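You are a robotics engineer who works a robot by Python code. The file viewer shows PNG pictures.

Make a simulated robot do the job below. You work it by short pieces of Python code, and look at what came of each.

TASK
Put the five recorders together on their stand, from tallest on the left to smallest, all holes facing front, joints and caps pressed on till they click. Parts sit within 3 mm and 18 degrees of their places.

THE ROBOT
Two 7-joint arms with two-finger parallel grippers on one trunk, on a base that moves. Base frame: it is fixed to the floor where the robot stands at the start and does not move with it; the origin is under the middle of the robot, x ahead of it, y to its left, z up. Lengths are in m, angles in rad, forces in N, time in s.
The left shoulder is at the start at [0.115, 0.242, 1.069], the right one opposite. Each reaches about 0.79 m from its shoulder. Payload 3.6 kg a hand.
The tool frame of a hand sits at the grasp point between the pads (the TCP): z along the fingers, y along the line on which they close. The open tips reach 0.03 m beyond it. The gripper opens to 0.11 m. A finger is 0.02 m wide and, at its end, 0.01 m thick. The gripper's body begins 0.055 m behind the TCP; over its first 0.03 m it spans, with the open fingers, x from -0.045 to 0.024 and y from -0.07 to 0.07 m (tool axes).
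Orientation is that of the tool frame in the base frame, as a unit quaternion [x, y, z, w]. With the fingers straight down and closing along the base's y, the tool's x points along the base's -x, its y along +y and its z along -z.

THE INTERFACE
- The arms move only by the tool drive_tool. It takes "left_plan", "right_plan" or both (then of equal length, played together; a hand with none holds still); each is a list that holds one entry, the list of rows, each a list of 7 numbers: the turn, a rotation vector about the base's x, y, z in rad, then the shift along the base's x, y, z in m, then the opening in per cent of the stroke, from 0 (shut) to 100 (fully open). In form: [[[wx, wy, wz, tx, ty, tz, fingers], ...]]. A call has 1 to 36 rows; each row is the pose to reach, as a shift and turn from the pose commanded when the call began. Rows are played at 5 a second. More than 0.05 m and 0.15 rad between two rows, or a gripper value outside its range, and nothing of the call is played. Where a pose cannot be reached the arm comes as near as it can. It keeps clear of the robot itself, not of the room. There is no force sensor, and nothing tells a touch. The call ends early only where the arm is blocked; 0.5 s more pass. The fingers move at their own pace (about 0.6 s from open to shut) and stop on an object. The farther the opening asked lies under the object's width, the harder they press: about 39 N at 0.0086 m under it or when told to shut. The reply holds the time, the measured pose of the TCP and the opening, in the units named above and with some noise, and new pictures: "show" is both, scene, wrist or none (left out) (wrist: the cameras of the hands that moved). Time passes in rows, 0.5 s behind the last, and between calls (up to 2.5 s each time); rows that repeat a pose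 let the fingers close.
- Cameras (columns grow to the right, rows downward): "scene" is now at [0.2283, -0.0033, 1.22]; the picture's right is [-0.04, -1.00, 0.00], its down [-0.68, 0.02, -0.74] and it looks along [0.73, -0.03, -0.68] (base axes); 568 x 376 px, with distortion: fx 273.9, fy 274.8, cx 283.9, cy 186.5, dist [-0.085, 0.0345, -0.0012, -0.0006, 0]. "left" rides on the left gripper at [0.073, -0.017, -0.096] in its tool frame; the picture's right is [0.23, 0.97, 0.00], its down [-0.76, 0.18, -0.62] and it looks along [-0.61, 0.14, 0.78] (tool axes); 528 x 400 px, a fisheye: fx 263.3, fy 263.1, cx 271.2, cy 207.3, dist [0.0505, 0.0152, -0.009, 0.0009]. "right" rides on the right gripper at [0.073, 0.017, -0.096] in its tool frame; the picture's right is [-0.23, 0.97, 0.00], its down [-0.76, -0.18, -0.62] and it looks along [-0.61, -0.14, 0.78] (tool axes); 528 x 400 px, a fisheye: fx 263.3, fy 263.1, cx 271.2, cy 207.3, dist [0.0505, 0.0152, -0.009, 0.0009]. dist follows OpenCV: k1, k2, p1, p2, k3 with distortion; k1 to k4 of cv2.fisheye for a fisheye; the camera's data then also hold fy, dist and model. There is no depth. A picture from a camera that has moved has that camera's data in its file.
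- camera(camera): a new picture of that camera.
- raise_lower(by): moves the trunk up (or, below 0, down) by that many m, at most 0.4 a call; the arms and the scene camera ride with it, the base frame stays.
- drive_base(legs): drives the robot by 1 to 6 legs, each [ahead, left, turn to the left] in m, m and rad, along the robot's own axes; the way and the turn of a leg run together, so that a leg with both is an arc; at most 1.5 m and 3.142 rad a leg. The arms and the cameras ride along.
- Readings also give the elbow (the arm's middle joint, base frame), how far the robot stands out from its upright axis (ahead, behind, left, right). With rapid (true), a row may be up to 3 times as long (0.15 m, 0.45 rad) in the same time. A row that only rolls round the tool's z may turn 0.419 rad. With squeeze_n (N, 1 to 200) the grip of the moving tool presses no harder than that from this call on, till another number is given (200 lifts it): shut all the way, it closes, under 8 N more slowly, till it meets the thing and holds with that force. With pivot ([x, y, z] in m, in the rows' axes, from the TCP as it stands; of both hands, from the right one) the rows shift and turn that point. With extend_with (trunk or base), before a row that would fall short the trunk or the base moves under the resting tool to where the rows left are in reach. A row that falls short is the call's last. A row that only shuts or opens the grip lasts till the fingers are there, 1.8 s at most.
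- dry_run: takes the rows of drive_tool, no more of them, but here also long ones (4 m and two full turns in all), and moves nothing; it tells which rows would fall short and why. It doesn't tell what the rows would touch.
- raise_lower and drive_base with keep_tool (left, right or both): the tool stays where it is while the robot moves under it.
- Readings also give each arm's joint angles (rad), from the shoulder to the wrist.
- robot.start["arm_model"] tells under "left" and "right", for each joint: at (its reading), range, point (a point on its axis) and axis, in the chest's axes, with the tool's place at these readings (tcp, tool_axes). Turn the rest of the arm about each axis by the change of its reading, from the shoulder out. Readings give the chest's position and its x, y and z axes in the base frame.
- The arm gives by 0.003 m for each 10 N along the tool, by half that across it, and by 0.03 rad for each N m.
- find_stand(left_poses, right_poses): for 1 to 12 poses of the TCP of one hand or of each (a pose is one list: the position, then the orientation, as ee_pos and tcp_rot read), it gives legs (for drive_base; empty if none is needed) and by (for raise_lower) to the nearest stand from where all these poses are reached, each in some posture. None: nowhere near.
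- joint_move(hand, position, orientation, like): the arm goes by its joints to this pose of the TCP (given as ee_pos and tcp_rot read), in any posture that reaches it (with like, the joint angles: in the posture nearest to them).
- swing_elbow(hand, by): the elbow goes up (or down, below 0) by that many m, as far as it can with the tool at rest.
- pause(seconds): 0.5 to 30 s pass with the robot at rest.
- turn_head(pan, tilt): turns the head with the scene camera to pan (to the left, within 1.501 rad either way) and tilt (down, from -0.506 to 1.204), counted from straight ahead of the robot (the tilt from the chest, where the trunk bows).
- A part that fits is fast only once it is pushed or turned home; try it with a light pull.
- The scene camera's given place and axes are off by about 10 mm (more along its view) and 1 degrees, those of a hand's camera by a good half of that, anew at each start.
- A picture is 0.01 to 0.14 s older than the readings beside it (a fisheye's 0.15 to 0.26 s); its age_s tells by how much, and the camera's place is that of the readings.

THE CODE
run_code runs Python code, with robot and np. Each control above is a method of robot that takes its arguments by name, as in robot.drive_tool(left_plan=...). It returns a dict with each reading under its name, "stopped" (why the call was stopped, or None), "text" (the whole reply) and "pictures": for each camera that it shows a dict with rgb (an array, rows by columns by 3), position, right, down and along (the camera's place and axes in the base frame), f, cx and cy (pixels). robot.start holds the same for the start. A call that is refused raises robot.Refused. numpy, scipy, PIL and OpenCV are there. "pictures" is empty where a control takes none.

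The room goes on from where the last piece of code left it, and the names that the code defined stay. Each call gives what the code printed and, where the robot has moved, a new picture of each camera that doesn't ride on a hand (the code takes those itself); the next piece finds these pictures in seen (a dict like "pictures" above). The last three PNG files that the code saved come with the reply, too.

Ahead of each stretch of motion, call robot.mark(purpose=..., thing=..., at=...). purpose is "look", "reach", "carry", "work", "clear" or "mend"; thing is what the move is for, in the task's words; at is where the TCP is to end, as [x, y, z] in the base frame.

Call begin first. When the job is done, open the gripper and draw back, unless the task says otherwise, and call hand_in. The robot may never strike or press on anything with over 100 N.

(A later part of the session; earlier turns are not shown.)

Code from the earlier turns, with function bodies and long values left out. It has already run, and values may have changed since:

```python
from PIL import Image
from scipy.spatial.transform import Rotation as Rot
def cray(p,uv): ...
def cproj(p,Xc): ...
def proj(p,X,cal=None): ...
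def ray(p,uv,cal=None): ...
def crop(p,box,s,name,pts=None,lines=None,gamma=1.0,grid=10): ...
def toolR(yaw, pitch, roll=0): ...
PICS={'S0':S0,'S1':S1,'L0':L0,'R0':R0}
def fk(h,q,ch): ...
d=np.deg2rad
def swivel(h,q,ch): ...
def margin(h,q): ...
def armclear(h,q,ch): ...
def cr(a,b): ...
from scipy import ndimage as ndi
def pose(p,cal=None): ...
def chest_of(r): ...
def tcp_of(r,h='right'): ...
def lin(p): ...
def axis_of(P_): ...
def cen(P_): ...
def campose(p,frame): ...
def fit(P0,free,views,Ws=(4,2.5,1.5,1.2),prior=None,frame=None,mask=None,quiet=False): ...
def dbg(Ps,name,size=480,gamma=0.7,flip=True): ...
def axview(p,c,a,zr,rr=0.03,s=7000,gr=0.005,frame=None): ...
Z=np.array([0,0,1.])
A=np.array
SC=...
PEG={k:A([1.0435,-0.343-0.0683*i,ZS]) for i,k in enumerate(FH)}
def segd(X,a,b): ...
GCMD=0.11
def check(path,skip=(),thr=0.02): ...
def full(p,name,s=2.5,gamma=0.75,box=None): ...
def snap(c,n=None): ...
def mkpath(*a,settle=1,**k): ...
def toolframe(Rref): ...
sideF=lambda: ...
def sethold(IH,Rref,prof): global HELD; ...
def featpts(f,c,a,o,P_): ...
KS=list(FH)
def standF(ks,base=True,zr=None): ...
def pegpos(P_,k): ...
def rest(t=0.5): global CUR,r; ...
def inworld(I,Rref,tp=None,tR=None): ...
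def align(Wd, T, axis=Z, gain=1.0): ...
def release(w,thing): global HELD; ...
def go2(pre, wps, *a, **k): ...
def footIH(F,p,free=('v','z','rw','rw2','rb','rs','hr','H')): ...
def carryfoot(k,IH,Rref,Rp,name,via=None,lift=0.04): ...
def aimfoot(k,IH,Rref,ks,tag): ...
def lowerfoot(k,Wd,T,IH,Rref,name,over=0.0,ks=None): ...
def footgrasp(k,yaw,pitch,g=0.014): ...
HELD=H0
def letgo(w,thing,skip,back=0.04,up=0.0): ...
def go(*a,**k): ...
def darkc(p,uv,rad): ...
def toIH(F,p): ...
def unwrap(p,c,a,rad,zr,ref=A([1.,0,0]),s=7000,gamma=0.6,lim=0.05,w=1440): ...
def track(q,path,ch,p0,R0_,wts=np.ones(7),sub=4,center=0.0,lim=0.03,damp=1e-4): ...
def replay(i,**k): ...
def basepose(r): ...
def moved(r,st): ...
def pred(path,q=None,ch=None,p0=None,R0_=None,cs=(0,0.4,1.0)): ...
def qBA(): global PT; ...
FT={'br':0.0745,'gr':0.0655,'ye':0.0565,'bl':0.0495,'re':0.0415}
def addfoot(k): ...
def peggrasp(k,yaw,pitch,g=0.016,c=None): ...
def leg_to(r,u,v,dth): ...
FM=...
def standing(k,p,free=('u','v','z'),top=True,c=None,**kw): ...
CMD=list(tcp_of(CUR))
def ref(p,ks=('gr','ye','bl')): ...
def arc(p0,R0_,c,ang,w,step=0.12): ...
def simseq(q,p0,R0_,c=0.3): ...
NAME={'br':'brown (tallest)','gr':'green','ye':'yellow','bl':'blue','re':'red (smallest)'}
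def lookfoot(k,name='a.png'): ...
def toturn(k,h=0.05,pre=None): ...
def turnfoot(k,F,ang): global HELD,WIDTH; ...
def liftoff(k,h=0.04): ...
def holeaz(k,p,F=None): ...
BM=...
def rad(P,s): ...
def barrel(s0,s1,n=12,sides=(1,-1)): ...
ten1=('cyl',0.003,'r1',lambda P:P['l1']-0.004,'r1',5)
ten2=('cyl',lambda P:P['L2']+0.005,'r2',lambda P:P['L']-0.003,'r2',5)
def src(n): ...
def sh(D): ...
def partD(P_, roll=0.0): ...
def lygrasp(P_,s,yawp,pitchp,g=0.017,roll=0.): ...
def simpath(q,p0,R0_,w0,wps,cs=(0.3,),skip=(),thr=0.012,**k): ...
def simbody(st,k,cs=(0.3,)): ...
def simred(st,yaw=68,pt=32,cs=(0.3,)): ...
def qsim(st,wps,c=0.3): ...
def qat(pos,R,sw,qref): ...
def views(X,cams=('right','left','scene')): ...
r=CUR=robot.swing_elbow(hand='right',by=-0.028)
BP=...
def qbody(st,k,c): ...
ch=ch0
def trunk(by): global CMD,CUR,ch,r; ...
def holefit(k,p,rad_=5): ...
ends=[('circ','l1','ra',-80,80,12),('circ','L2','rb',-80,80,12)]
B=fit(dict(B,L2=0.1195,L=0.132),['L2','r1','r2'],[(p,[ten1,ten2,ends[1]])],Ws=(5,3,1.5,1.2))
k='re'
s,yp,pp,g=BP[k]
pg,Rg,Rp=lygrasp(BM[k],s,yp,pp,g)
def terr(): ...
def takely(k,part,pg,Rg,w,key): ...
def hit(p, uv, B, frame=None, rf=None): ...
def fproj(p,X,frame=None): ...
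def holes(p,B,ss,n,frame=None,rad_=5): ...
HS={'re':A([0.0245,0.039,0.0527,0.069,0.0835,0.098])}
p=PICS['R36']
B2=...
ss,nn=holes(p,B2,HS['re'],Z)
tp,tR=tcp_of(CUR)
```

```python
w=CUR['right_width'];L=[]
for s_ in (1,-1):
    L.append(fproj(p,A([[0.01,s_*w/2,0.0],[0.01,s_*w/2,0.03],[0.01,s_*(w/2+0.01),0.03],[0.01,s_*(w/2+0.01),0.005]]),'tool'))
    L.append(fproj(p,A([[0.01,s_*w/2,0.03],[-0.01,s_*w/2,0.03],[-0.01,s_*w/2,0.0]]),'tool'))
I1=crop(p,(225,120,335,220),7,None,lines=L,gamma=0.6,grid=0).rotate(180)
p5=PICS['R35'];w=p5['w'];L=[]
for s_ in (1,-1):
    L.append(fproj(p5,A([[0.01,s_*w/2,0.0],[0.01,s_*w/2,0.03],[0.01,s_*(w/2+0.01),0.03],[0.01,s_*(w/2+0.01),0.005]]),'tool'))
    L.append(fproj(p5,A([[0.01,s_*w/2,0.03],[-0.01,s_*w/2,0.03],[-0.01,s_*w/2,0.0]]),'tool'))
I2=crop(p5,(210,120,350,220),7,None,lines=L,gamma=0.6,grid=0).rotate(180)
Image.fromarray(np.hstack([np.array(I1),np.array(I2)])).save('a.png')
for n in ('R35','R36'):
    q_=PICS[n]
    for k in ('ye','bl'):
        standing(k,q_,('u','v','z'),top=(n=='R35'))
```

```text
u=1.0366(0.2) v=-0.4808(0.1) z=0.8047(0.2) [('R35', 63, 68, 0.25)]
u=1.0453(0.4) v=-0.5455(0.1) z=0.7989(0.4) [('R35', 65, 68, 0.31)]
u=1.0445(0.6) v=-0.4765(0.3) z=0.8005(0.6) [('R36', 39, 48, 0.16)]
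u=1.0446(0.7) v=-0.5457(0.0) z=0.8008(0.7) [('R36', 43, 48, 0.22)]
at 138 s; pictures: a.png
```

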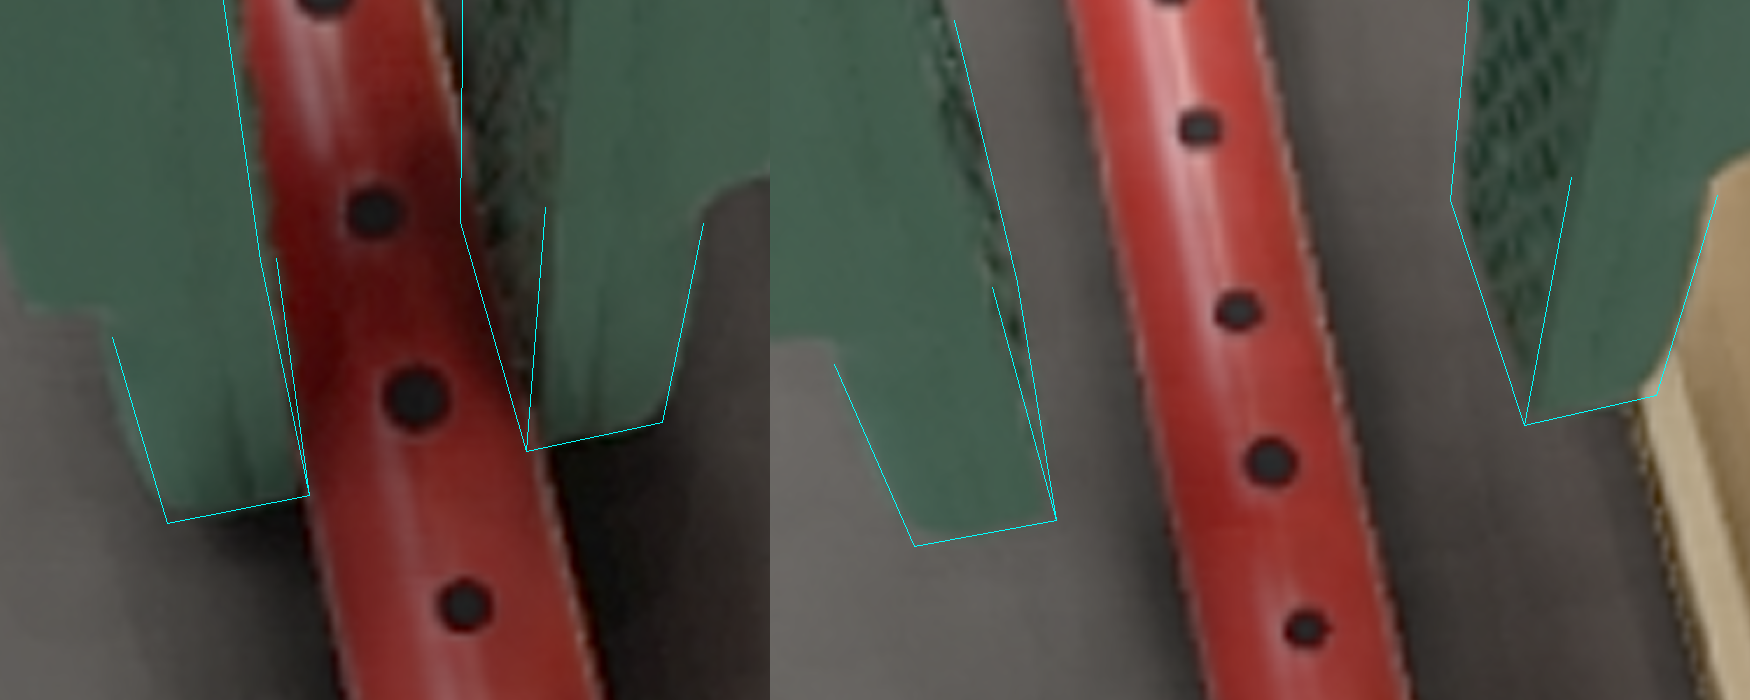

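```python
def lyIH(B,n,pp):
    tp,tR=tcp_of(CUR);Rr=toolR(0,d(pp));D=Rr*tR.inv();c=D.apply(cen(B)-tp);a=D.apply(axis_of(B));nn=D.apply(n)
    Q={k:v for k,v in B.items() if k not in('_dbg','az','el')};Q.update(u=c[0],v=c[1],z=c[2],tu=a[0]/a[2],tv=a[1]/a[2]);print('IH',c,Q['tu'],Q['tv'],'holes at %.1f'%(np.rad2deg(np.arctan2(nn[1],nn[0]))%360));return Q,Rr
def bodyprof(B): return [(0,B['r1']),(B['l1'],B['ra'])]+[(s,rad(B,s)) for s in np.linspace(B['l1'],B['L2'],9)[1:]]+[(B['L'],B['r2'])]
def upright(IH,Rref,yaw):
    # tool orientation that stands the held part upright, turned by yaw
    a=axis_of(IH);return Rot.from_euler('z',d(yaw))*Rot.from_rotvec(cr(a,Z))*Rref
def tcpfor(IH,Rref,Rp,T): return T-(Rp*Rref.inv()).apply(cen(IH))
IH,Rref=lyIH(B2,nn.mean(0),75);sethold(IH,Rref,bodyprof(IH));SC.pop('reB',None)
TOP={k:PEG[k]+[0.0005,-0.0008,FT[k]] for k in KS};TOP['re']=A([1.0433,-0.6154,0.8442])
Rp=upright(IH,Rref,-5);hov=tcpfor(IH,Rref,Rp,TOP['re']+[0,0,0.008])
wps=[(CMD[0]+[0,0,0.05],CMD[1],None),(hov+[-0.05,0.01,0.012],Rp,None),(hov,Rp,None,0.025)]
pred(mkpath(CMD[0],CMD[1],GCMD,wps,settle=0,blend=0.025));go(wps,dry=True,settle=0,blend=0.025)
```

```text
IH [ 0.0262 -0.0006 -0.0521] -0.0006682594217258584 0.007112677029986082 holes at 180.5
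  c 0 [ 0.07  0.85  0.64  1.25  1.25 -0.48 -0.27] sw 45 maxerr 0.0000 minmarg 0.29 q6 [-1.4  -0.48] {'right': 0.059}
  c 0.4 [ 0.22  0.72  0.78  1.25  1.22 -0.67 -0.4 ] sw 28 maxerr 0.0000 minmarg 0.30 q6 [-1.51 -0.67] {'table': 0.034}
  c 1.0 [ 0.15  0.78  0.71  1.25  1.24 -0.58 -0.34] sw 37 maxerr 0.0000 minmarg 0.32 q6 [-1.62 -0.58] {'table': 0.038}
22 rows; clear {'tray': (0.0111, 'held', 0), 'reF': (0.0034, 'held', 21)}
every row is in reach
at 138 s; pictures: scene
```

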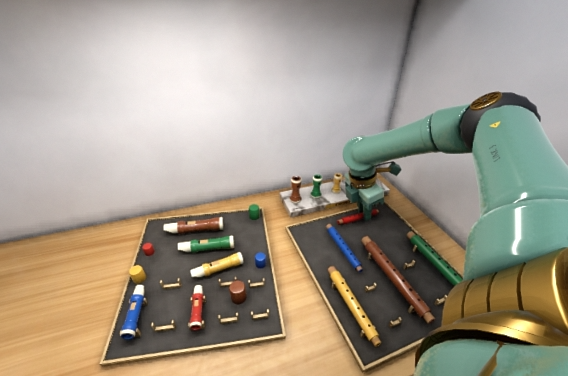

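```python
def armSC(q,ch):
    p,R,pts,_=fk('right',q,ch);S,E,W=pts[1],pts[3],pts[5];t=np.linspace(0,1,8)[:,None];out={}
    for n,(X,rr) in {'upper':(S+(E-S)*t,0.055),'elbow':(E[None],0.062),'fore':(E+(W-E)*t,0.05)}.items():
        for k,(a,b,r_) in SC.items():
            v=segd(X,a,b).min()-r_-rr
            if v<out.get(k,(0.04,))[0]: out[k]=(round(float(v),3),n)
    return out
for sw in (0,15,30,45):
    q=qat(hov-[0,0,0.018],Rp,sw,A([0.1,0.8,0.7,1.2,1.2,-0.6,-0.3]));print(sw,np.round(fk('right',q,ch)[2][3],3),armSC(q,ch))
_pred=pred
def pred(path,q=None,ch_=None,p0=None,R0_=None,cs=(0,0.15,0.5)):
    q=CUR['right_joint angles'] if q is None else q;c_=ch_ or chest_of(CUR);p0=CMD[0] if p0 is None else p0;R0_=R0_ or CMD[1];res=[]
    for c in cs:
        o=track(q,path,c_,p0,R0_,center=c);cl={}
        for qq,e in o:
            for k,v in list(armclear('right',qq,c_).items())+list(armSC(qq,c_).items()):
                if v[1]!='grip': cl[k]=min(cl.get(k,9),v[0])
        print('  c',c,np.round(o[-1][0],2),'sw %.0f'%swivel('right',o[-1][0],c_),'maxerr %.4f'%max(e for _,e in o),'minmarg %.2f'%min(margin('right',qq) for qq,_ in o),'q6',np.round([min(qq[5] for qq,_ in o),max(qq[5] for qq,_ in o)],2),{k:v for k,v in cl.items() if v<0.05});res.append(o[-1][0])
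    return res
pred(mkpath(CMD[0],CMD[1],GCMD,wps,settle=0,blend=0.025));
```

```text
0 [ 0.614 -0.413  0.902] {'brB': (0.028, 'elbow')}
15 [ 0.592 -0.442  0.906] {'brB': (0.026, 'elbow')}
30 [ 0.574 -0.472  0.919] {}
45 [ 0.562 -0.5    0.94 ] {}
  c 0 [ 0.07  0.85  0.64  1.25  1.25 -0.48 -0.27] sw 45 maxerr 0.0000 minmarg 0.29 q6 [-1.4  -0.48] {}
  c 0.15 [ 0.2   0.74  0.76  1.25  1.23 -0.64 -0.38] sw 31 maxerr 0.0000 minmarg 0.29 q6 [-1.41 -0.64] {'table': 0.042}
  c 0.5 [ 0.22  0.73  0.77  1.25  1.22 -0.66 -0.39] sw 29 maxerr 0.0000 minmarg 0.30 q6 [-1.54 -0.66] {'table': 0.034, 'brB': 0.039}
at 138 s; pictures: none, as the robot has not moved
```

```python
go(wps,'carry','body of the red recorder',settle=0,blend=0.025);rest();p=snap('right');full(p,'b.png',2.2)
def bodyF(B,s1): return [barrel(B['l1']+0.002,s1,10),ten1,('circ','l1','ra',-80,80,12)]
I=fit(IH,['u','v','z','tu','tv'],[(p,bodyF(IH,0.033)+[barrel(0.06,0.1,8,(1,))])],frame=toolframe(Rref),prior={'tu':(IH['tu'],0.01)});print('in hand',cen(I)-cen(IH))
F=standing('re',p,('u','v','z'),c=A([1.0433,-0.6154,0.801]),top=False);dbg([I,F],'a.png',750)
Wd=inworld(I,Rref);print(cen(Wd),Wd['tu'],Wd['tv'])
```

```text
22 rows; clear {'tray': (0.0111, 'held', 0), 'reF': (0.0034, 'held', 21)}
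err mm [-1.3 -0.1  1.1] mrad [-0.4  2.2  2. ]
t 142.8 stopped None tcp [ 1.0159 -0.6131  0.9054] w 0.0154 q [ 0.06  0.87  0.61  1.23  1.27 -0.45 -0.28] sw 48 elb [ 0.558 -0.512  0.949] chest [ 0.34  -0.071  1.144] {'table': 0.052, 'right': 0.012}
t 143.3 moved [-0.3 -0.   0.3] [0. 0. 0.]
u=0.0308(0.6) v=-0.0009(0.1) z=-0.0520(0.1) tu=0.0017(9.6) tv=0.0074(2.1) [('R37', 50, 50, 0.15)]
in hand [ 0.0046 -0.0004  0.    ]
u=1.0304(1.9) v=-0.6131(0.3) z=0.8273(0.7) [('R37', 10, 48, 0.25)]
[ 1.0461 -0.6163  0.8536] 0.004638058633757966 0.0004974316727279788
at 143 s; pictures: scene, b.png, a.png
```

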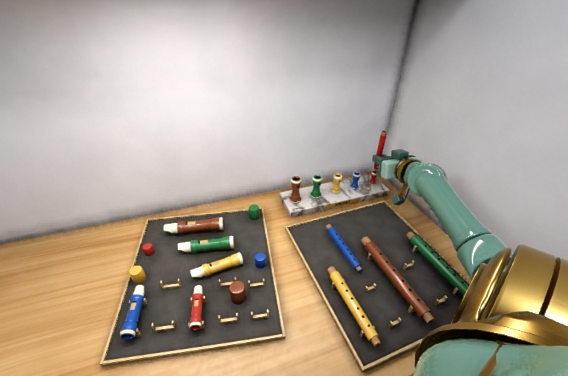

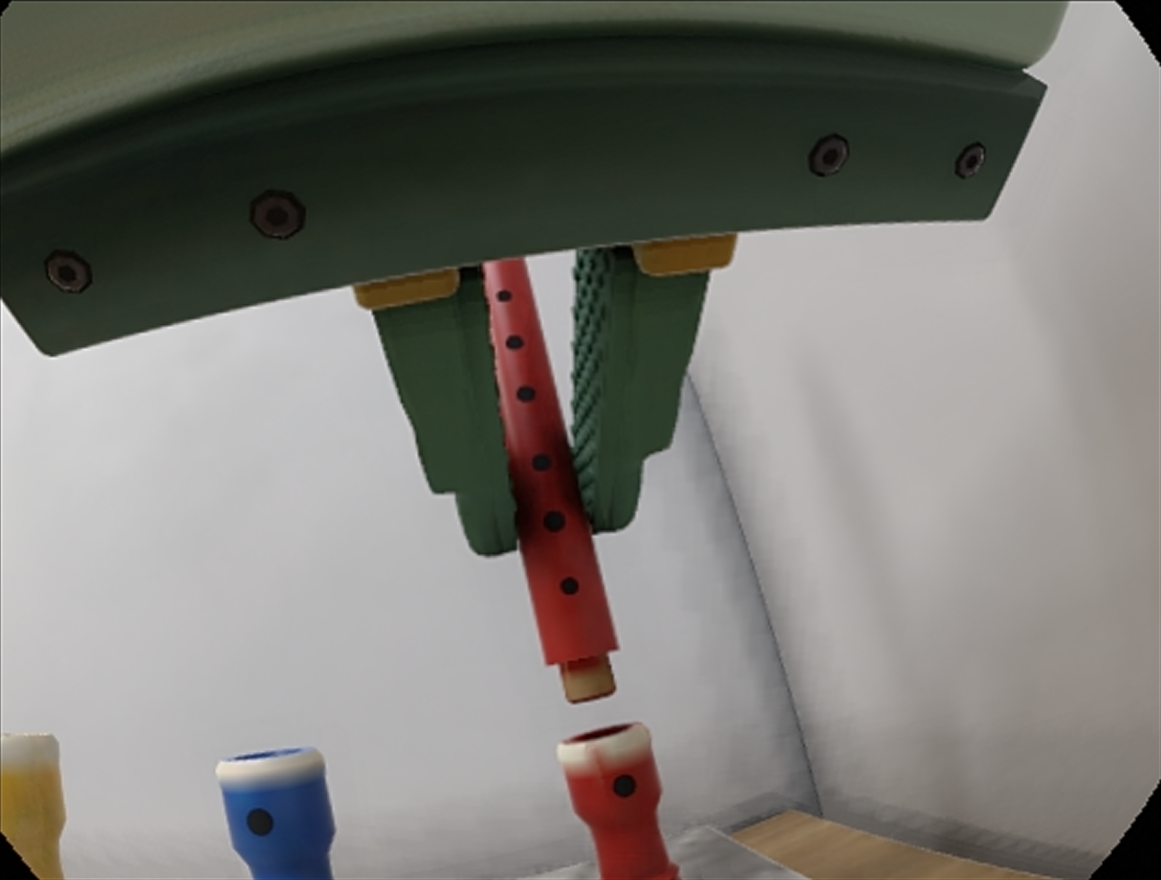

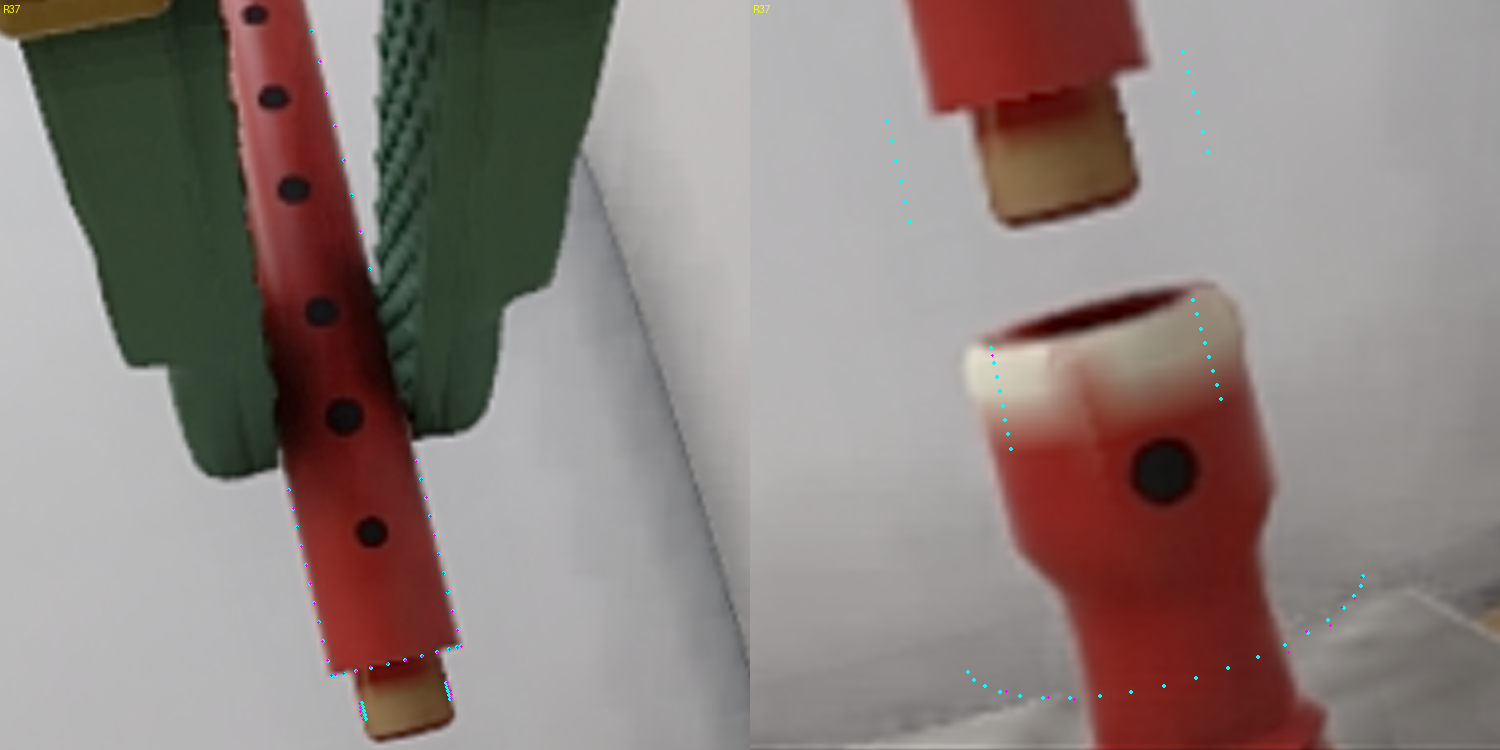

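```python
ps=snap('scene',10);Wd=inworld(IH,Rref);print(cen(Wd))
T=TOP['re']
I1=axview(ps,T,Z,(-0.05,0.15),rr=0.03,s=5000,gr=0.01)
I2=axview(p,T,Z,(-0.035,0.035),rr=0.025,s=14280,gr=0.005)
h=min(I1.size[1],I2.size[1]);Image.fromarray(np.hstack([np.array(I1)[:h],np.array(I2)[:h]])).save('a.png')
```

```text
[ 1.0415 -0.6155  0.8536]
at 143 s; pictures: a.png
```

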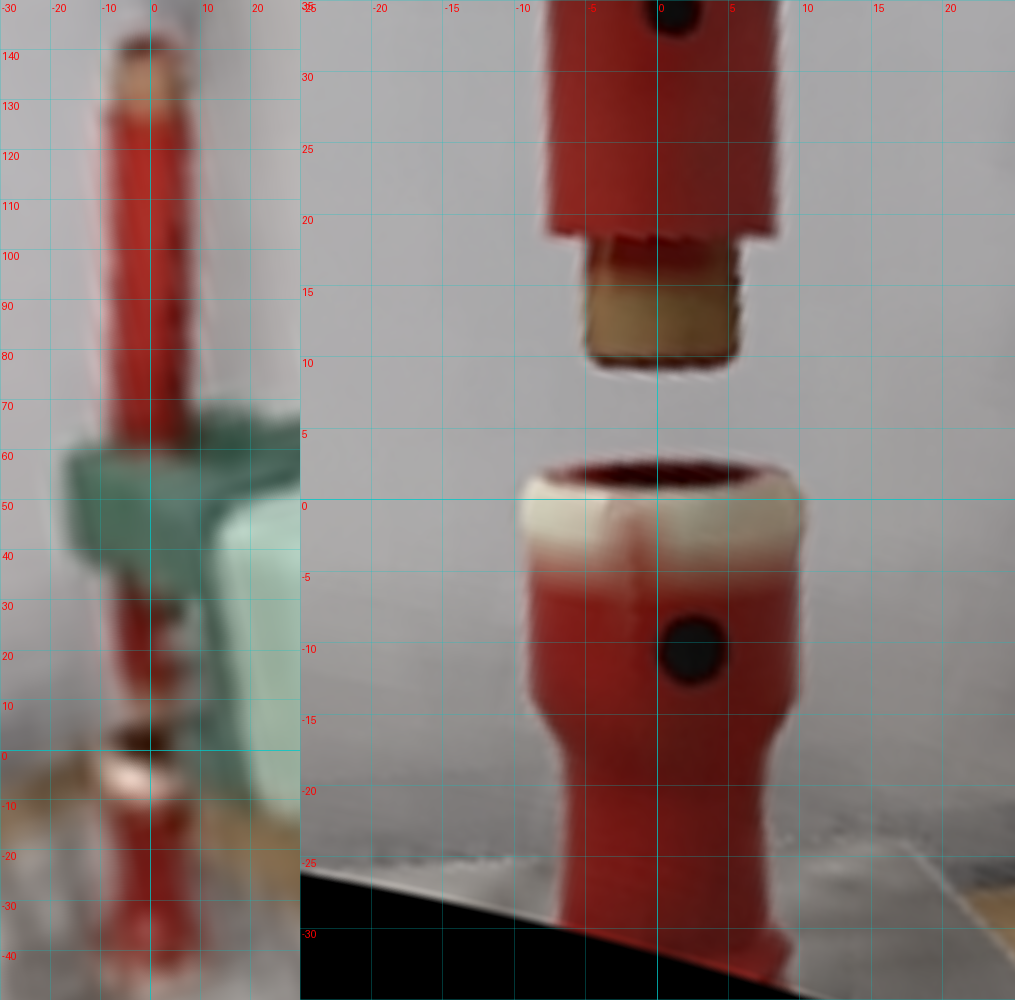

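```python
def latprof(p,c,z0,z1,rr=0.02,a=Z):
    o,_=pose(p);e=cr(a,o-c);e/=np.linalg.norm(e);xs=np.arange(-rr,rr+1e-6,0.0001);zs=np.linspace(z0,z1,15)
    uv=proj(p,(c+xs[None,:,None]*e+zs[:,None,None]*a).reshape(-1,3));L=lin(p)
    V=np.stack([ndi.map_coordinates(L[i],[uv[:,1],uv[:,0]],order=3,prefilter=False,mode='nearest') for i in range(3)],-1).reshape(len(zs),len(xs),3).mean(0);return xs,V,e
def lat(p,c,z0,z1,r0,tol=0.003,a=Z):
    xs,V,e=latprof(p,c,z0,z1,r0+tol+0.003,a);G=np.linalg.norm(np.gradient(V,axis=0),axis=1);o=[]
    for s_ in (-1,1):
        m=np.abs(xs-s_*r0)<tol;g=np.clip(G[m]-0.5*G[m].max(),0,None);o.append((xs[m]*g).sum()/g.sum())
    return (o[0]+o[1])/2,(o[1]-o[0])/2,e
for z0,z1,r0 in [(0.11,0.125,.009),(0.09,0.11,.009),(0.072,0.09,.0087),(0.02,0.03,0.008),(-0.014,-0.008,.0095),(-0.026,-0.018,.007),(-0.034,-0.026,.007),(-0.042,-0.038,.012)]:
    x=lat(ps,T,z0,z1,r0,0.004);print(z0,z1,np.round(A(x[:2])*1000,2))
print(x[2])
for z0,z1,r0 in [(0.02,0.03,0.008),(0.011,0.016,0.0053),(-0.013,-0.007,.0095),(-0.025,-0.019,.007)]:
    x=lat(p,T,z0,z1,r0,0.0015);print(z0,z1,np.round(A(x[:2])*1000,2))
print(x[2])
```

```text
0.11 0.125 [-0.08  8.26]
0.09 0.11 [0.13 8.13]
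0.072 0.09 [0.02 8.01]
0.02 0.03 [0.71 7.65]
-0.014 -0.008 [-0.69  9.52]
-0.026 -0.018 [0.38 7.09]
-0.034 -0.026 [0.56 7.16]
-0.042 -0.038 [ 0.23 10.92]
[-0.6558 -0.7549  0.    ]
0.02 0.03 [0.35 8.01]
0.011 0.016 [0.33 5.43]
-0.013 -0.007 [0.48 9.45]
-0.025 -0.019 [0.52 6.92]
[-0.1733 -0.9849  0.    ]
at 143 s; pictures: none, as the robot has not moved
```

```python
c0=CMD[0]+[0.0008,-0.0003,0];R_=CMD[1];e0=terr();print(e0)
go([],'carry','body of the red recorder',extra=[(c0+[0,0,z],R_,GCMD) for z in (-0.003,-0.006,-0.008,-0.010,-0.0115)],skip=('reF',));rest();p=snap('right')
def joint(p,T,zr=(-0.03,0.04),name='a.png',rr=0.022,ps=None):
    L=[np.array(axview(p,T,Z,zr,rr=rr,s=12000,gr=0.005))]
    if ps is not None: L.append(np.array(axview(ps,T,Z,zr,rr=rr,s=12000,gr=0.005)))
    Image.fromarray(np.hstack(L)).save(name)
joint(p,T)
```

```text
[-0.0017 -0.0001  0.0014]
5 rows; clear {}
err mm [-0.7  0.2  4.1] mrad [-1.6 -2.  -0.9]
t 144.6 stopped None tcp [ 1.0174 -0.6131  0.8969] w 0.0154 q [ 0.06  0.86  0.6   1.2   1.31 -0.42 -0.34] sw 48 elb [ 0.559 -0.51   0.949] chest [ 0.34  -0.071  1.144] {'table': 0.043, 'right': 0.012}
t 145.1 moved [ 0.   0.1 -0.2] [0. 0. 0.]
at 145 s; pictures: scene, a.png
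```

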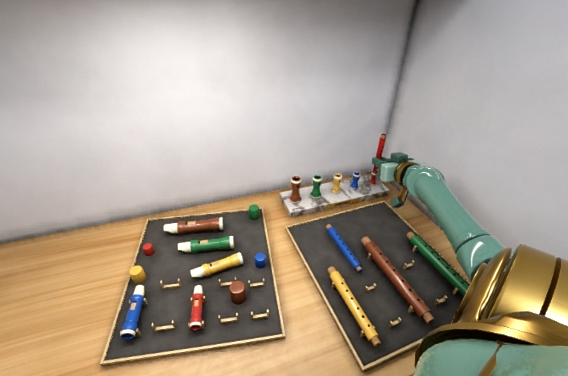

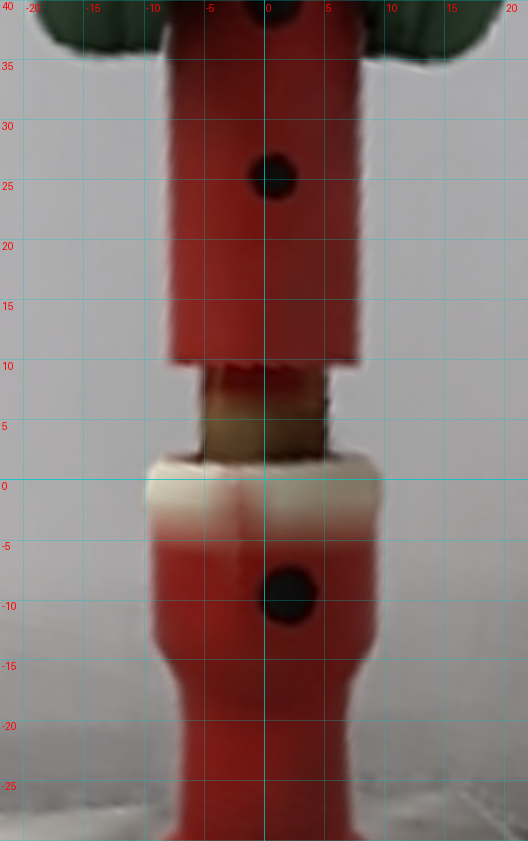

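```python
ps0=ps;ps=snap('scene',10)
for z0,z1,r0 in [(0.10,0.115,.009),(0.08,0.10,.009),(0.064,0.08,.0087),(0.012,0.02,0.008),(-0.014,-0.008,.0095),(-0.026,-0.018,.007),(-0.034,-0.026,.007),(-0.042,-0.038,.012)]:
    x=lat(ps,T,z0,z1,r0,0.004);print(z0,z1,np.round(A(x[:2])*1000,2))
for z0,z1,r0 in [(0.022,0.03,0.008),(0.011,0.018,0.008),(0.003,0.008,0.0053),(-0.013,-0.007,.0095),(-0.025,-0.019,.007)]:
    x=lat(p,T,z0,z1,r0,0.0015);print(z0,z1,np.round(A(x[:2])*1000,2))
def holepx(p,IH,Rref,ss,rad_=5):
    fr=toolframe(Rref);n=A([-1.,0,0]);return A([darkc(p,fproj(p,cen(IH)+s*axis_of(IH)+rad(IH,s)*n,fr)[0],rad_) for s in ss])
h0=holepx(PICS['R36'],IH,Rref,HS['re']);print(np.round(holepx(PICS['R37'],IH,Rref,HS['re'])-h0,2).T);print(np.round(holepx(p,IH,Rref,HS['re'])-h0,2).T)
Image.fromarray(np.hstack([np.array(axview(x,T,Z,(-0.05,0.15),rr=0.03,s=5000,gr=0.01)) for x in (ps0,ps)])).save('a.png')
```

```text
0.1 0.115 [0.2  8.23]
0.08 0.1 [0.11 8.02]
0.064 0.08 [-0.15  8.05]
0.012 0.02 [-0.5   6.59]
-0.014 -0.008 [-2.19  8.9 ]
-0.026 -0.018 [0.06 6.87]
-0.034 -0.026 [0.62 7.25]
-0.042 -0.038 [ 0.23 10.59]
0.022 0.03 [0.03 7.99]
0.011 0.018 [0.01 7.89]
0.003 0.008 [0.01 5.32]
-0.013 -0.007 [0.02 9.3 ]
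-0.025 -0.019 [0.04 6.85]
[[ 0.03  0.35  1.02 -0.32 -0.43 -0.81]
 [ 0.01 -0.28  1.05  0.01 -0.05  0.75]]
[[ 0.05  0.32  1.16 -0.31 -0.4  -0.84]
 [-0.01 -0.24  1.05  0.02 -0.02  0.64]]
at 145 s; pictures: a.png
```

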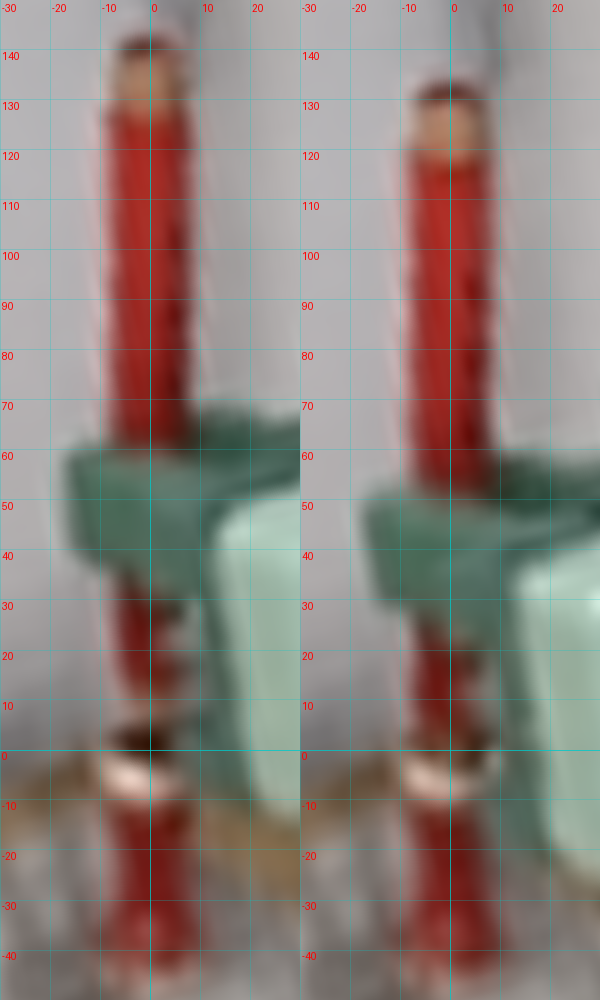

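```python
for n in ('R37','R38'):
    q_=PICS[n];print(n,np.round(pose(q_)[0],4))
    for k,zz in (('bl',[(-0.016,-0.008,.0105),(-0.004,-0.002,0.011)]),('re',[(-0.013,-0.007,.0095),(-0.002,0.0,0.0098),(-0.025,-0.019,.007)])):
        for z0,z1,r0 in zz:
            x=lat(q_,TOP[k],z0,z1,r0,0.002);print('  ',k,z0,np.round(A(x[:2])*1000,2))
        X=TOP[k]+[-FM[k]['rs'],0,-0.0105];uv=darkc(q_,proj(q_,X)[0],7);o,dv=ray(q_,uv);Y=o+dv[0]*(X[0]-o[0])/dv[0][0];print('   hole',np.round((Y-X)*1000,2))
a_,b_=[np.array(axview(x,T,Z,(-0.05,0.03),rr=0.03,s=9000,gr=0)).astype(float) for x in (ps0,ps)]
Image.fromarray(np.hstack([a_,b_,np.clip(128+3*(b_-a_),0,255)]).astype(np.uint8)).save('a.png')
```

```text
R37 [ 0.917  -0.5932  0.8636]
   bl -0.016 [ 0.27 10.83]
   bl -0.004 [ 0.3  11.12]
   hole [ 0.   -0.13  0.46]
   re -0.013 [0.48 9.45]
   re -0.002 [0.4  9.96]
   re -0.025 [0.52 6.92]
   hole [ 0.    0.19 -0.27]
R38 [ 0.919  -0.5928  0.8542]
   bl -0.016 [ 0.77 10.64]
   bl -0.004 [ 0.74 10.87]
   hole [ 0.   -0.73  0.58]
   re -0.013 [0.02 9.3 ]
   re -0.002 [-0.05  9.86]
   re -0.025 [0.04 6.85]
   hole [ 0.    0.23 -0.25]
at 145 s; pictures: a.png
```

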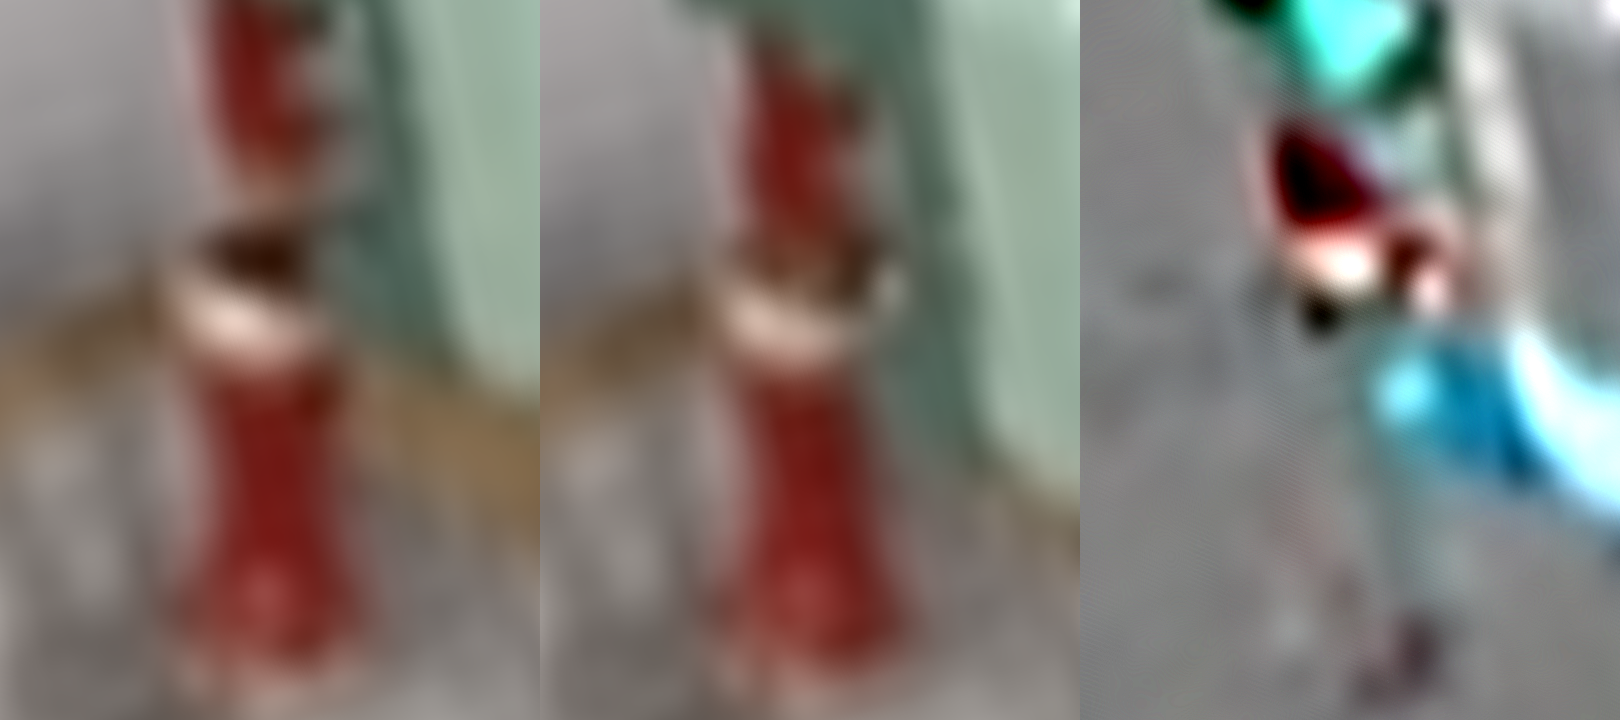

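```python
c0=CMD[0].copy()
go([],'work','joint of body and foot of the red recorder',extra=[(c0+[0,0,z],R_,GCMD) for z in (-0.0015,-0.003)],skip=('reF',));rest();p=snap('right');joint(p,T)
```

```text
2 rows; clear {}
err mm [-1.3  0.8  4.9] mrad [ 1.9 -7.2 -0.2]
t 145.8 stopped None tcp [ 1.0167 -0.6125  0.8947] w 0.0154 q [ 0.06  0.86  0.59  1.19  1.34 -0.4  -0.37] sw 49 elb [ 0.556 -0.509  0.947] chest [ 0.339 -0.07   1.143] {'table': 0.04, 'right': 0.012}
t 146.3 moved [-0.1 -0.1 -0.1] [-2.8  0.5  0.4]
at 146 s; pictures: scene, a.png
```

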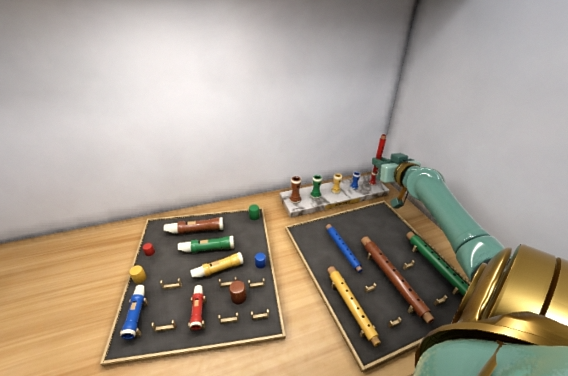

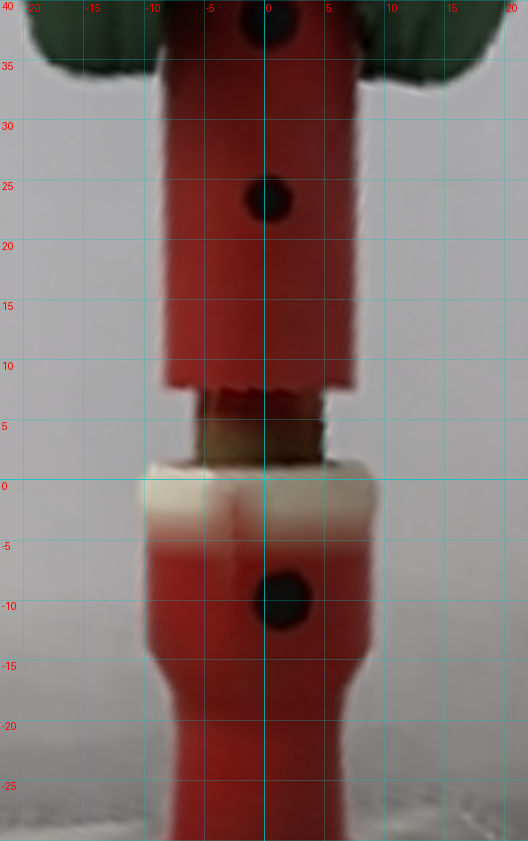

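```python
c0=CMD[0].copy()
go([],'work','joint of body and foot of the red recorder',extra=[(c0+[0,0,z],R_,GCMD) for z in (-0.002,-0.004,-0.006)],skip=('reF',));rest();p=snap('right');joint(p,T)
print(np.round(holepx(p,IH,Rref,HS['re'])-holepx(PICS['R37'],IH,Rref,HS['re']),2).T)
```

```text
3 rows; clear {}
err mm [0.1 0.6 9.3] mrad [ -3.4 -13.5   1.7]
t 147.4 stopped None tcp [ 1.0181 -0.6127  0.8931] w 0.0154 q [ 0.07  0.86  0.58  1.18  1.35 -0.39 -0.4 ] sw 49 elb [ 0.557 -0.511  0.945] chest [ 0.339 -0.071  1.143] {'table': 0.037, 'right': 0.012}
t 147.9 moved [0.1 0.1 0. ] [-0.3  0.1 -2.8]
[[ 0.04 -0.09  0.1   0.03  0.    0.13]
 [ 0.01 -0.01 -0.1   0.01  0.03 -0.03]]
at 148 s; pictures: scene, a.png
```

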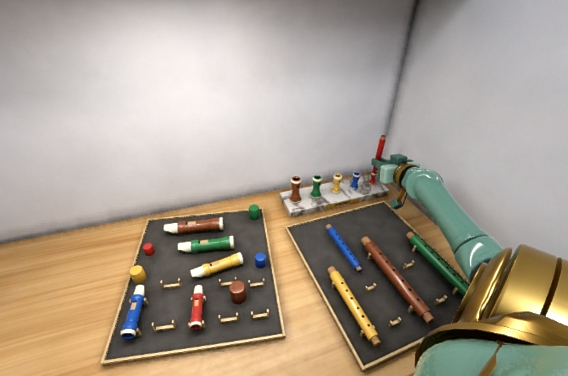

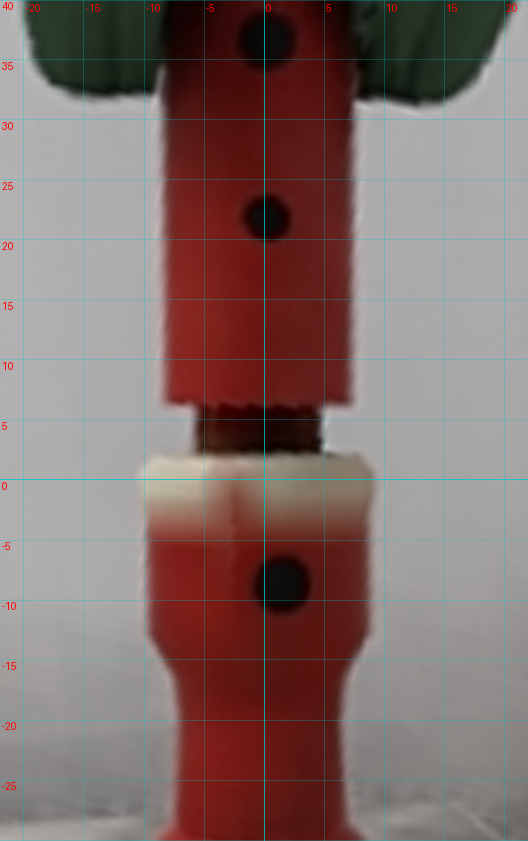

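```python
def tipcmd(): return CMD[0]+(CMD[1]*Rref.inv()).apply(cen(IH))
def tilt(rv,dp=(0,0,0),n=1,piv=None):
    piv=tipcmd() if piv is None else piv;out=[]
    for i in range(1,n+1):
        D=Rot.from_rotvec(A(rv,float)*i/n);out.append((piv+A(dp,float)*i/n+D.apply(CMD[0]-piv),D*CMD[1],GCMD))
    return out
go([],'work','joint of body and foot of the red recorder',extra=tilt([0,0.015,0],(0,0,-0.001),2),skip=('reF',));rest();p=snap('right');ps=snap('scene',10)
Wd=inworld(IH,Rref);print(cen(Wd),Wd['tu'],Wd['tv'])
Image.fromarray(np.hstack([np.array(axview(p,T,Z,(-0.035,0.035),rr=0.025,s=14280))[:999],np.array(axview(ps,T,Z,(-0.05,0.15),rr=0.03,s=5000,gr=0.01))[:999]])).save('a.png')
for z0,z1,r0 in [(0.10,0.115,.009),(0.08,0.10,.009),(0.06,0.08,.0087),(-0.026,-0.018,.007),(-0.034,-0.026,.007),(-0.042,-0.038,.012)]:
    x=lat(ps,T,z0,z1,r0,0.004);print(z0,z1,np.round(A(x[:2])*1000,2))
```

```text
2 rows; clear {}
err mm [-0.9  0.7  7.3] mrad [ -5.4 -13.5  -1.8]
t 148.7 stopped None tcp [ 1.018  -0.6125  0.8905] w 0.0154 q [ 0.07  0.86  0.58  1.18  1.32 -0.4  -0.37] sw 49 elb [ 0.561 -0.509  0.947] chest [ 0.34  -0.071  1.143] {'table': 0.038, 'right': 0.013}
t 149.2 moved [0. 0. 0.] [ 0.5  2.8 -0. ]
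[ 1.0438 -0.6153  0.8383] 0.004305451963653456 0.004844733175438098
0.1 0.115 [-0.59  8.47]
0.08 0.1 [-0.73  8.26]
0.06 0.08 [-0.81  8.08]
-0.026 -0.018 [-1.1   5.84]
-0.034 -0.026 [0.18 6.97]
-0.042 -0.038 [-0.   10.72]
at 149 s; pictures: scene, a.png
```

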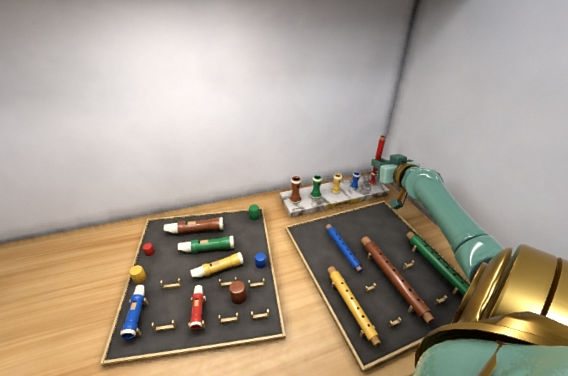

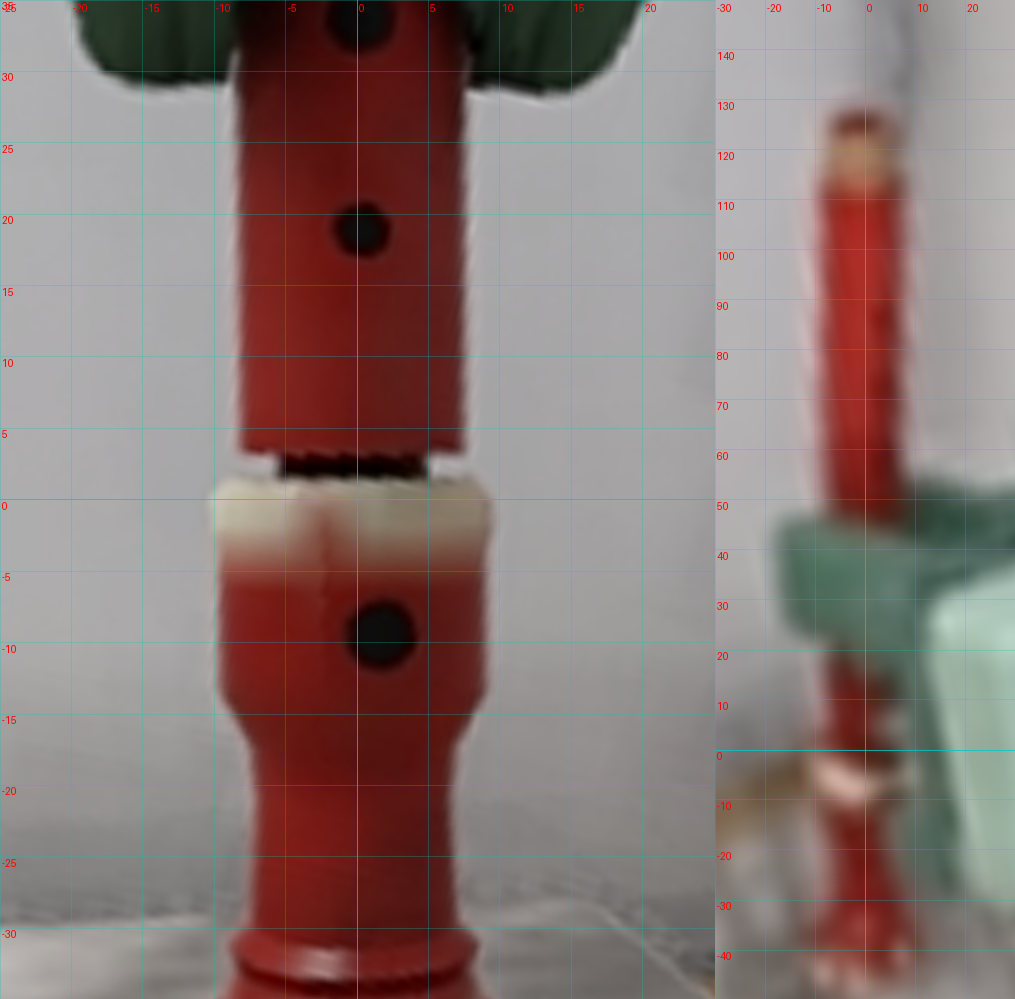

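```python
go([],'work','joint of body and foot of the red recorder',extra=tilt([0.002,0.003,0],(-0.0003,0,-0.004),2),skip=('reF',));rest();p=snap('right')
Wd=inworld(IH,Rref);print(cen(Wd),Wd['tu'],Wd['tv']);joint(p,T)
print(np.round(holepx(p,IH,Rref,HS['re'])-holepx(PICS['R37'],IH,Rref,HS['re']),2).T)
```

```text
2 rows; clear {}
err mm [-1.4 -1.6  9. ] mrad [ -2.7 -17.3   1.8]
t 149.8 stopped None tcp [ 1.0173 -0.6149  0.8883] w 0.0154 q [ 0.08  0.86  0.57  1.17  1.35 -0.39 -0.39] sw 49 elb [ 0.561 -0.509  0.947] chest [ 0.339 -0.07   1.143] {'table': 0.035, 'right': 0.012}
t 150.3 moved [0. 0. 0.] [0. 0. 0.]
[ 1.0433 -0.6174  0.8362] 0.0006512873415330941 0.0006895919411034035
[[ 0.06  0.01  0.04  0.01  0.01  0.07]
 [-0.04  0.03  0.01  0.02  0.05 -0.2 ]]
at 150 s; pictures: scene, a.png
```

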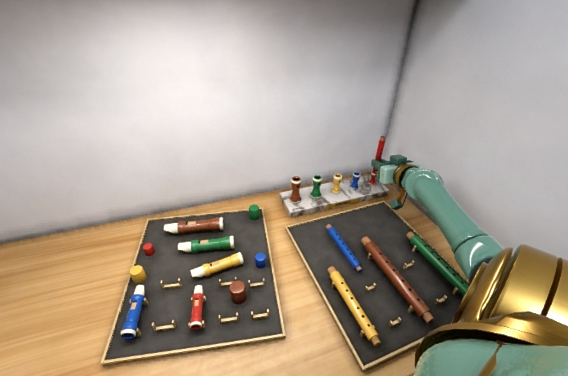

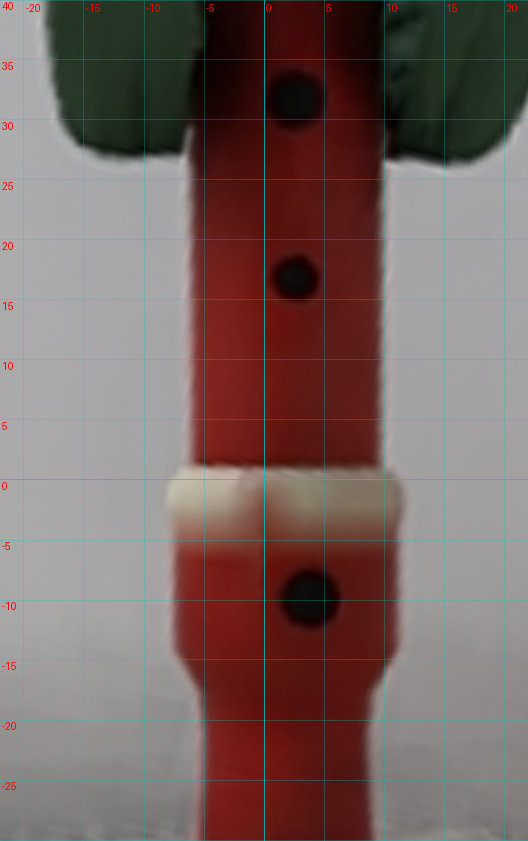

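```python
TOP['re']=A([1.0432,-0.6152,0.8453]);BTOP={}
def addbody(k):
    B=BM[k];z0=TOP[k][2]-B['l1'];BTOP[k]=A([TOP[k][0],TOP[k][1],z0+B['L']]);SC[k+'B']=(TOP[k].copy(),BTOP[k]-[0,0,0.004],B['rb'])
def unload(dz,dpitch,w):
    global HELD
    pre=tilt([0,-dpitch,0],(0,0,dz),1);HELD=None
    return pre+[(pre[-1][0],pre[-1][1],w)]
def leave(pre,wps,back=0.045,**k):
    p0,R0_,w=pre[-1];zt_=R0_.as_matrix()[:,2];b=-zt_*[1,1,0];b/=np.linalg.norm(b)
    return pre+mkpath(p0,R0_,w,[(p0+back*b+[0,0,0.006],R0_,None)]+wps,settle=0,**k)
addbody('re');k='bl';BP['bl']=(0.05,0,75,0.0235);s,yp,pp,g=BP[k];pg,Rg,Rp=lygrasp(BM[k],s,yp,pp,g)
pre=unload(0.007,0.017,0.03)
pth=leave(pre,[(pg+[0,0,0.03],Rg,0.034)],blend=0.02);pred(pth);go([],extra=pth,dry=True,skip=('reB',));print(check(pth[4:]))
```

```text
c 0 [-0.53  1.79  0.25  1.75  2.27 -1.53  1.04] sw 116 maxerr 0.0000 minmarg 0.59 q6 [-1.79 -0.41] {}
  c 0.15 [-0.49  1.83  0.18  1.75  2.29 -1.48  1.01] sw 119 maxerr 0.0000 minmarg 0.57 q6 [-1.82 -0.41] {}
  c 0.5 [ 0.38  1.39 -0.34  1.75  2.21 -2.06  1.32] sw 88 maxerr 0.0000 minmarg 0.65 q6 [-2.06 -0.4 ] {}
17 rows; clear {'brB': (0.0059, 'fing', 14), 'blB': (0.0147, 'fing', 14), 'reF': (0.0192, 'fing', 0)}
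every row is in reach
{'brB': (0.0059, 'fing', 10), 'blB': (0.0147, 'fing', 10)}
at 150 s; pictures: scene
```

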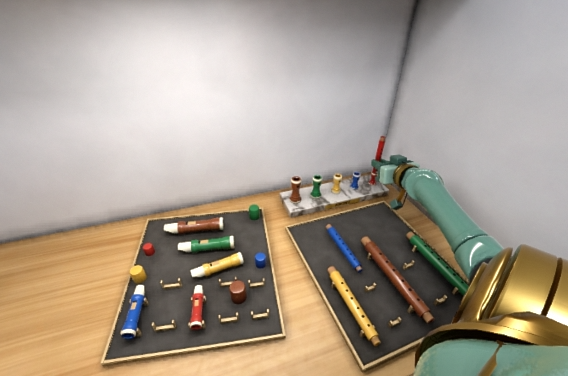

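```python
def runleave(pth,npre,part0,k0,part1,k1,skip):
    # letting go and the reach are marked apart, so they run as two calls
    go([],'clear','%s of the %s recorder'%(part0,NAME[k0]),extra=pth[:npre],skip=skip,minclr=0.0)
    go([],'reach','%s of the %s recorder'%(part1,NAME[k1]),extra=pth[npre:],skip=skip)
pth=leave(pre,[(pg+[0.01,-0.01,0.06],Rg,0.034),(pg+[0,0,0.03],Rg,None)],blend=0.03);print(check(pth[4:]))
runleave(pth,2,'body','re','body','bl',('reB',));rest();p=snap('right');full(p,'b.png',2.2)
x,c=holefit('bl',p)
B=fit(BM['bl'],['u','v','z','az'],[(p,[barrel(0.014,0.13,16),ten1,ends[0]])],Ws=(6,3,1.5,1.2),prior={'z':(BM['bl']['z']+x[2],0.0005)});dbg([B],'a.png',800)
```

```text
{'brB': (0.0179, 'fing', 13), 'blB': (0.017, 'fing', 13)}
2 rows; clear {'reF': (0.0192, 'fing', 0)}
err mm [-2.3  0.7  2.4] mrad [-2.7 -0.3  1.8]
t 151.0 stopped None tcp [ 1.0155 -0.6126  0.8882] w 0.0303 q [ 0.06  0.86  0.58  1.18  1.34 -0.39 -0.38] sw 49 elb [ 0.558 -0.509  0.946] chest [ 0.341 -0.071  1.144] {'table': 0.035, 'right': 0.012}
16 rows; clear {'brB': (0.0179, 'fing', 15), 'blB': (0.017, 'fing', 15)}
err mm [-1.8 -0.2  1.9] mrad [-0.7  1.5  1.4]
t 154.6 stopped None tcp [ 0.8103 -0.3933  0.8515] w 0.0336 q [-0.6   1.74  0.35  1.76  2.24 -1.58  1.07] sw 113 elb [ 0.641 -0.537  1.165] chest [ 0.342 -0.071  1.141] {'right': 0.094}
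t 155.1 moved [-1.1  0.6  0.5] [ 1.7 -2.2 -0.2]
bl shift [-1.1  0.4  0.1] res [ 0.  -0.1  0.2  0.  -0.2 -0.   0.1  0.2 -0.1  0.1 -0.  -0.1]
u=0.7543(0.1) v=-0.3942(0.1) z=0.7973(0.5) az=0.0348(0.9) [('R43', 54, 54, 0.13)]
at 155 s; pictures: scene, b.png, a.png
```

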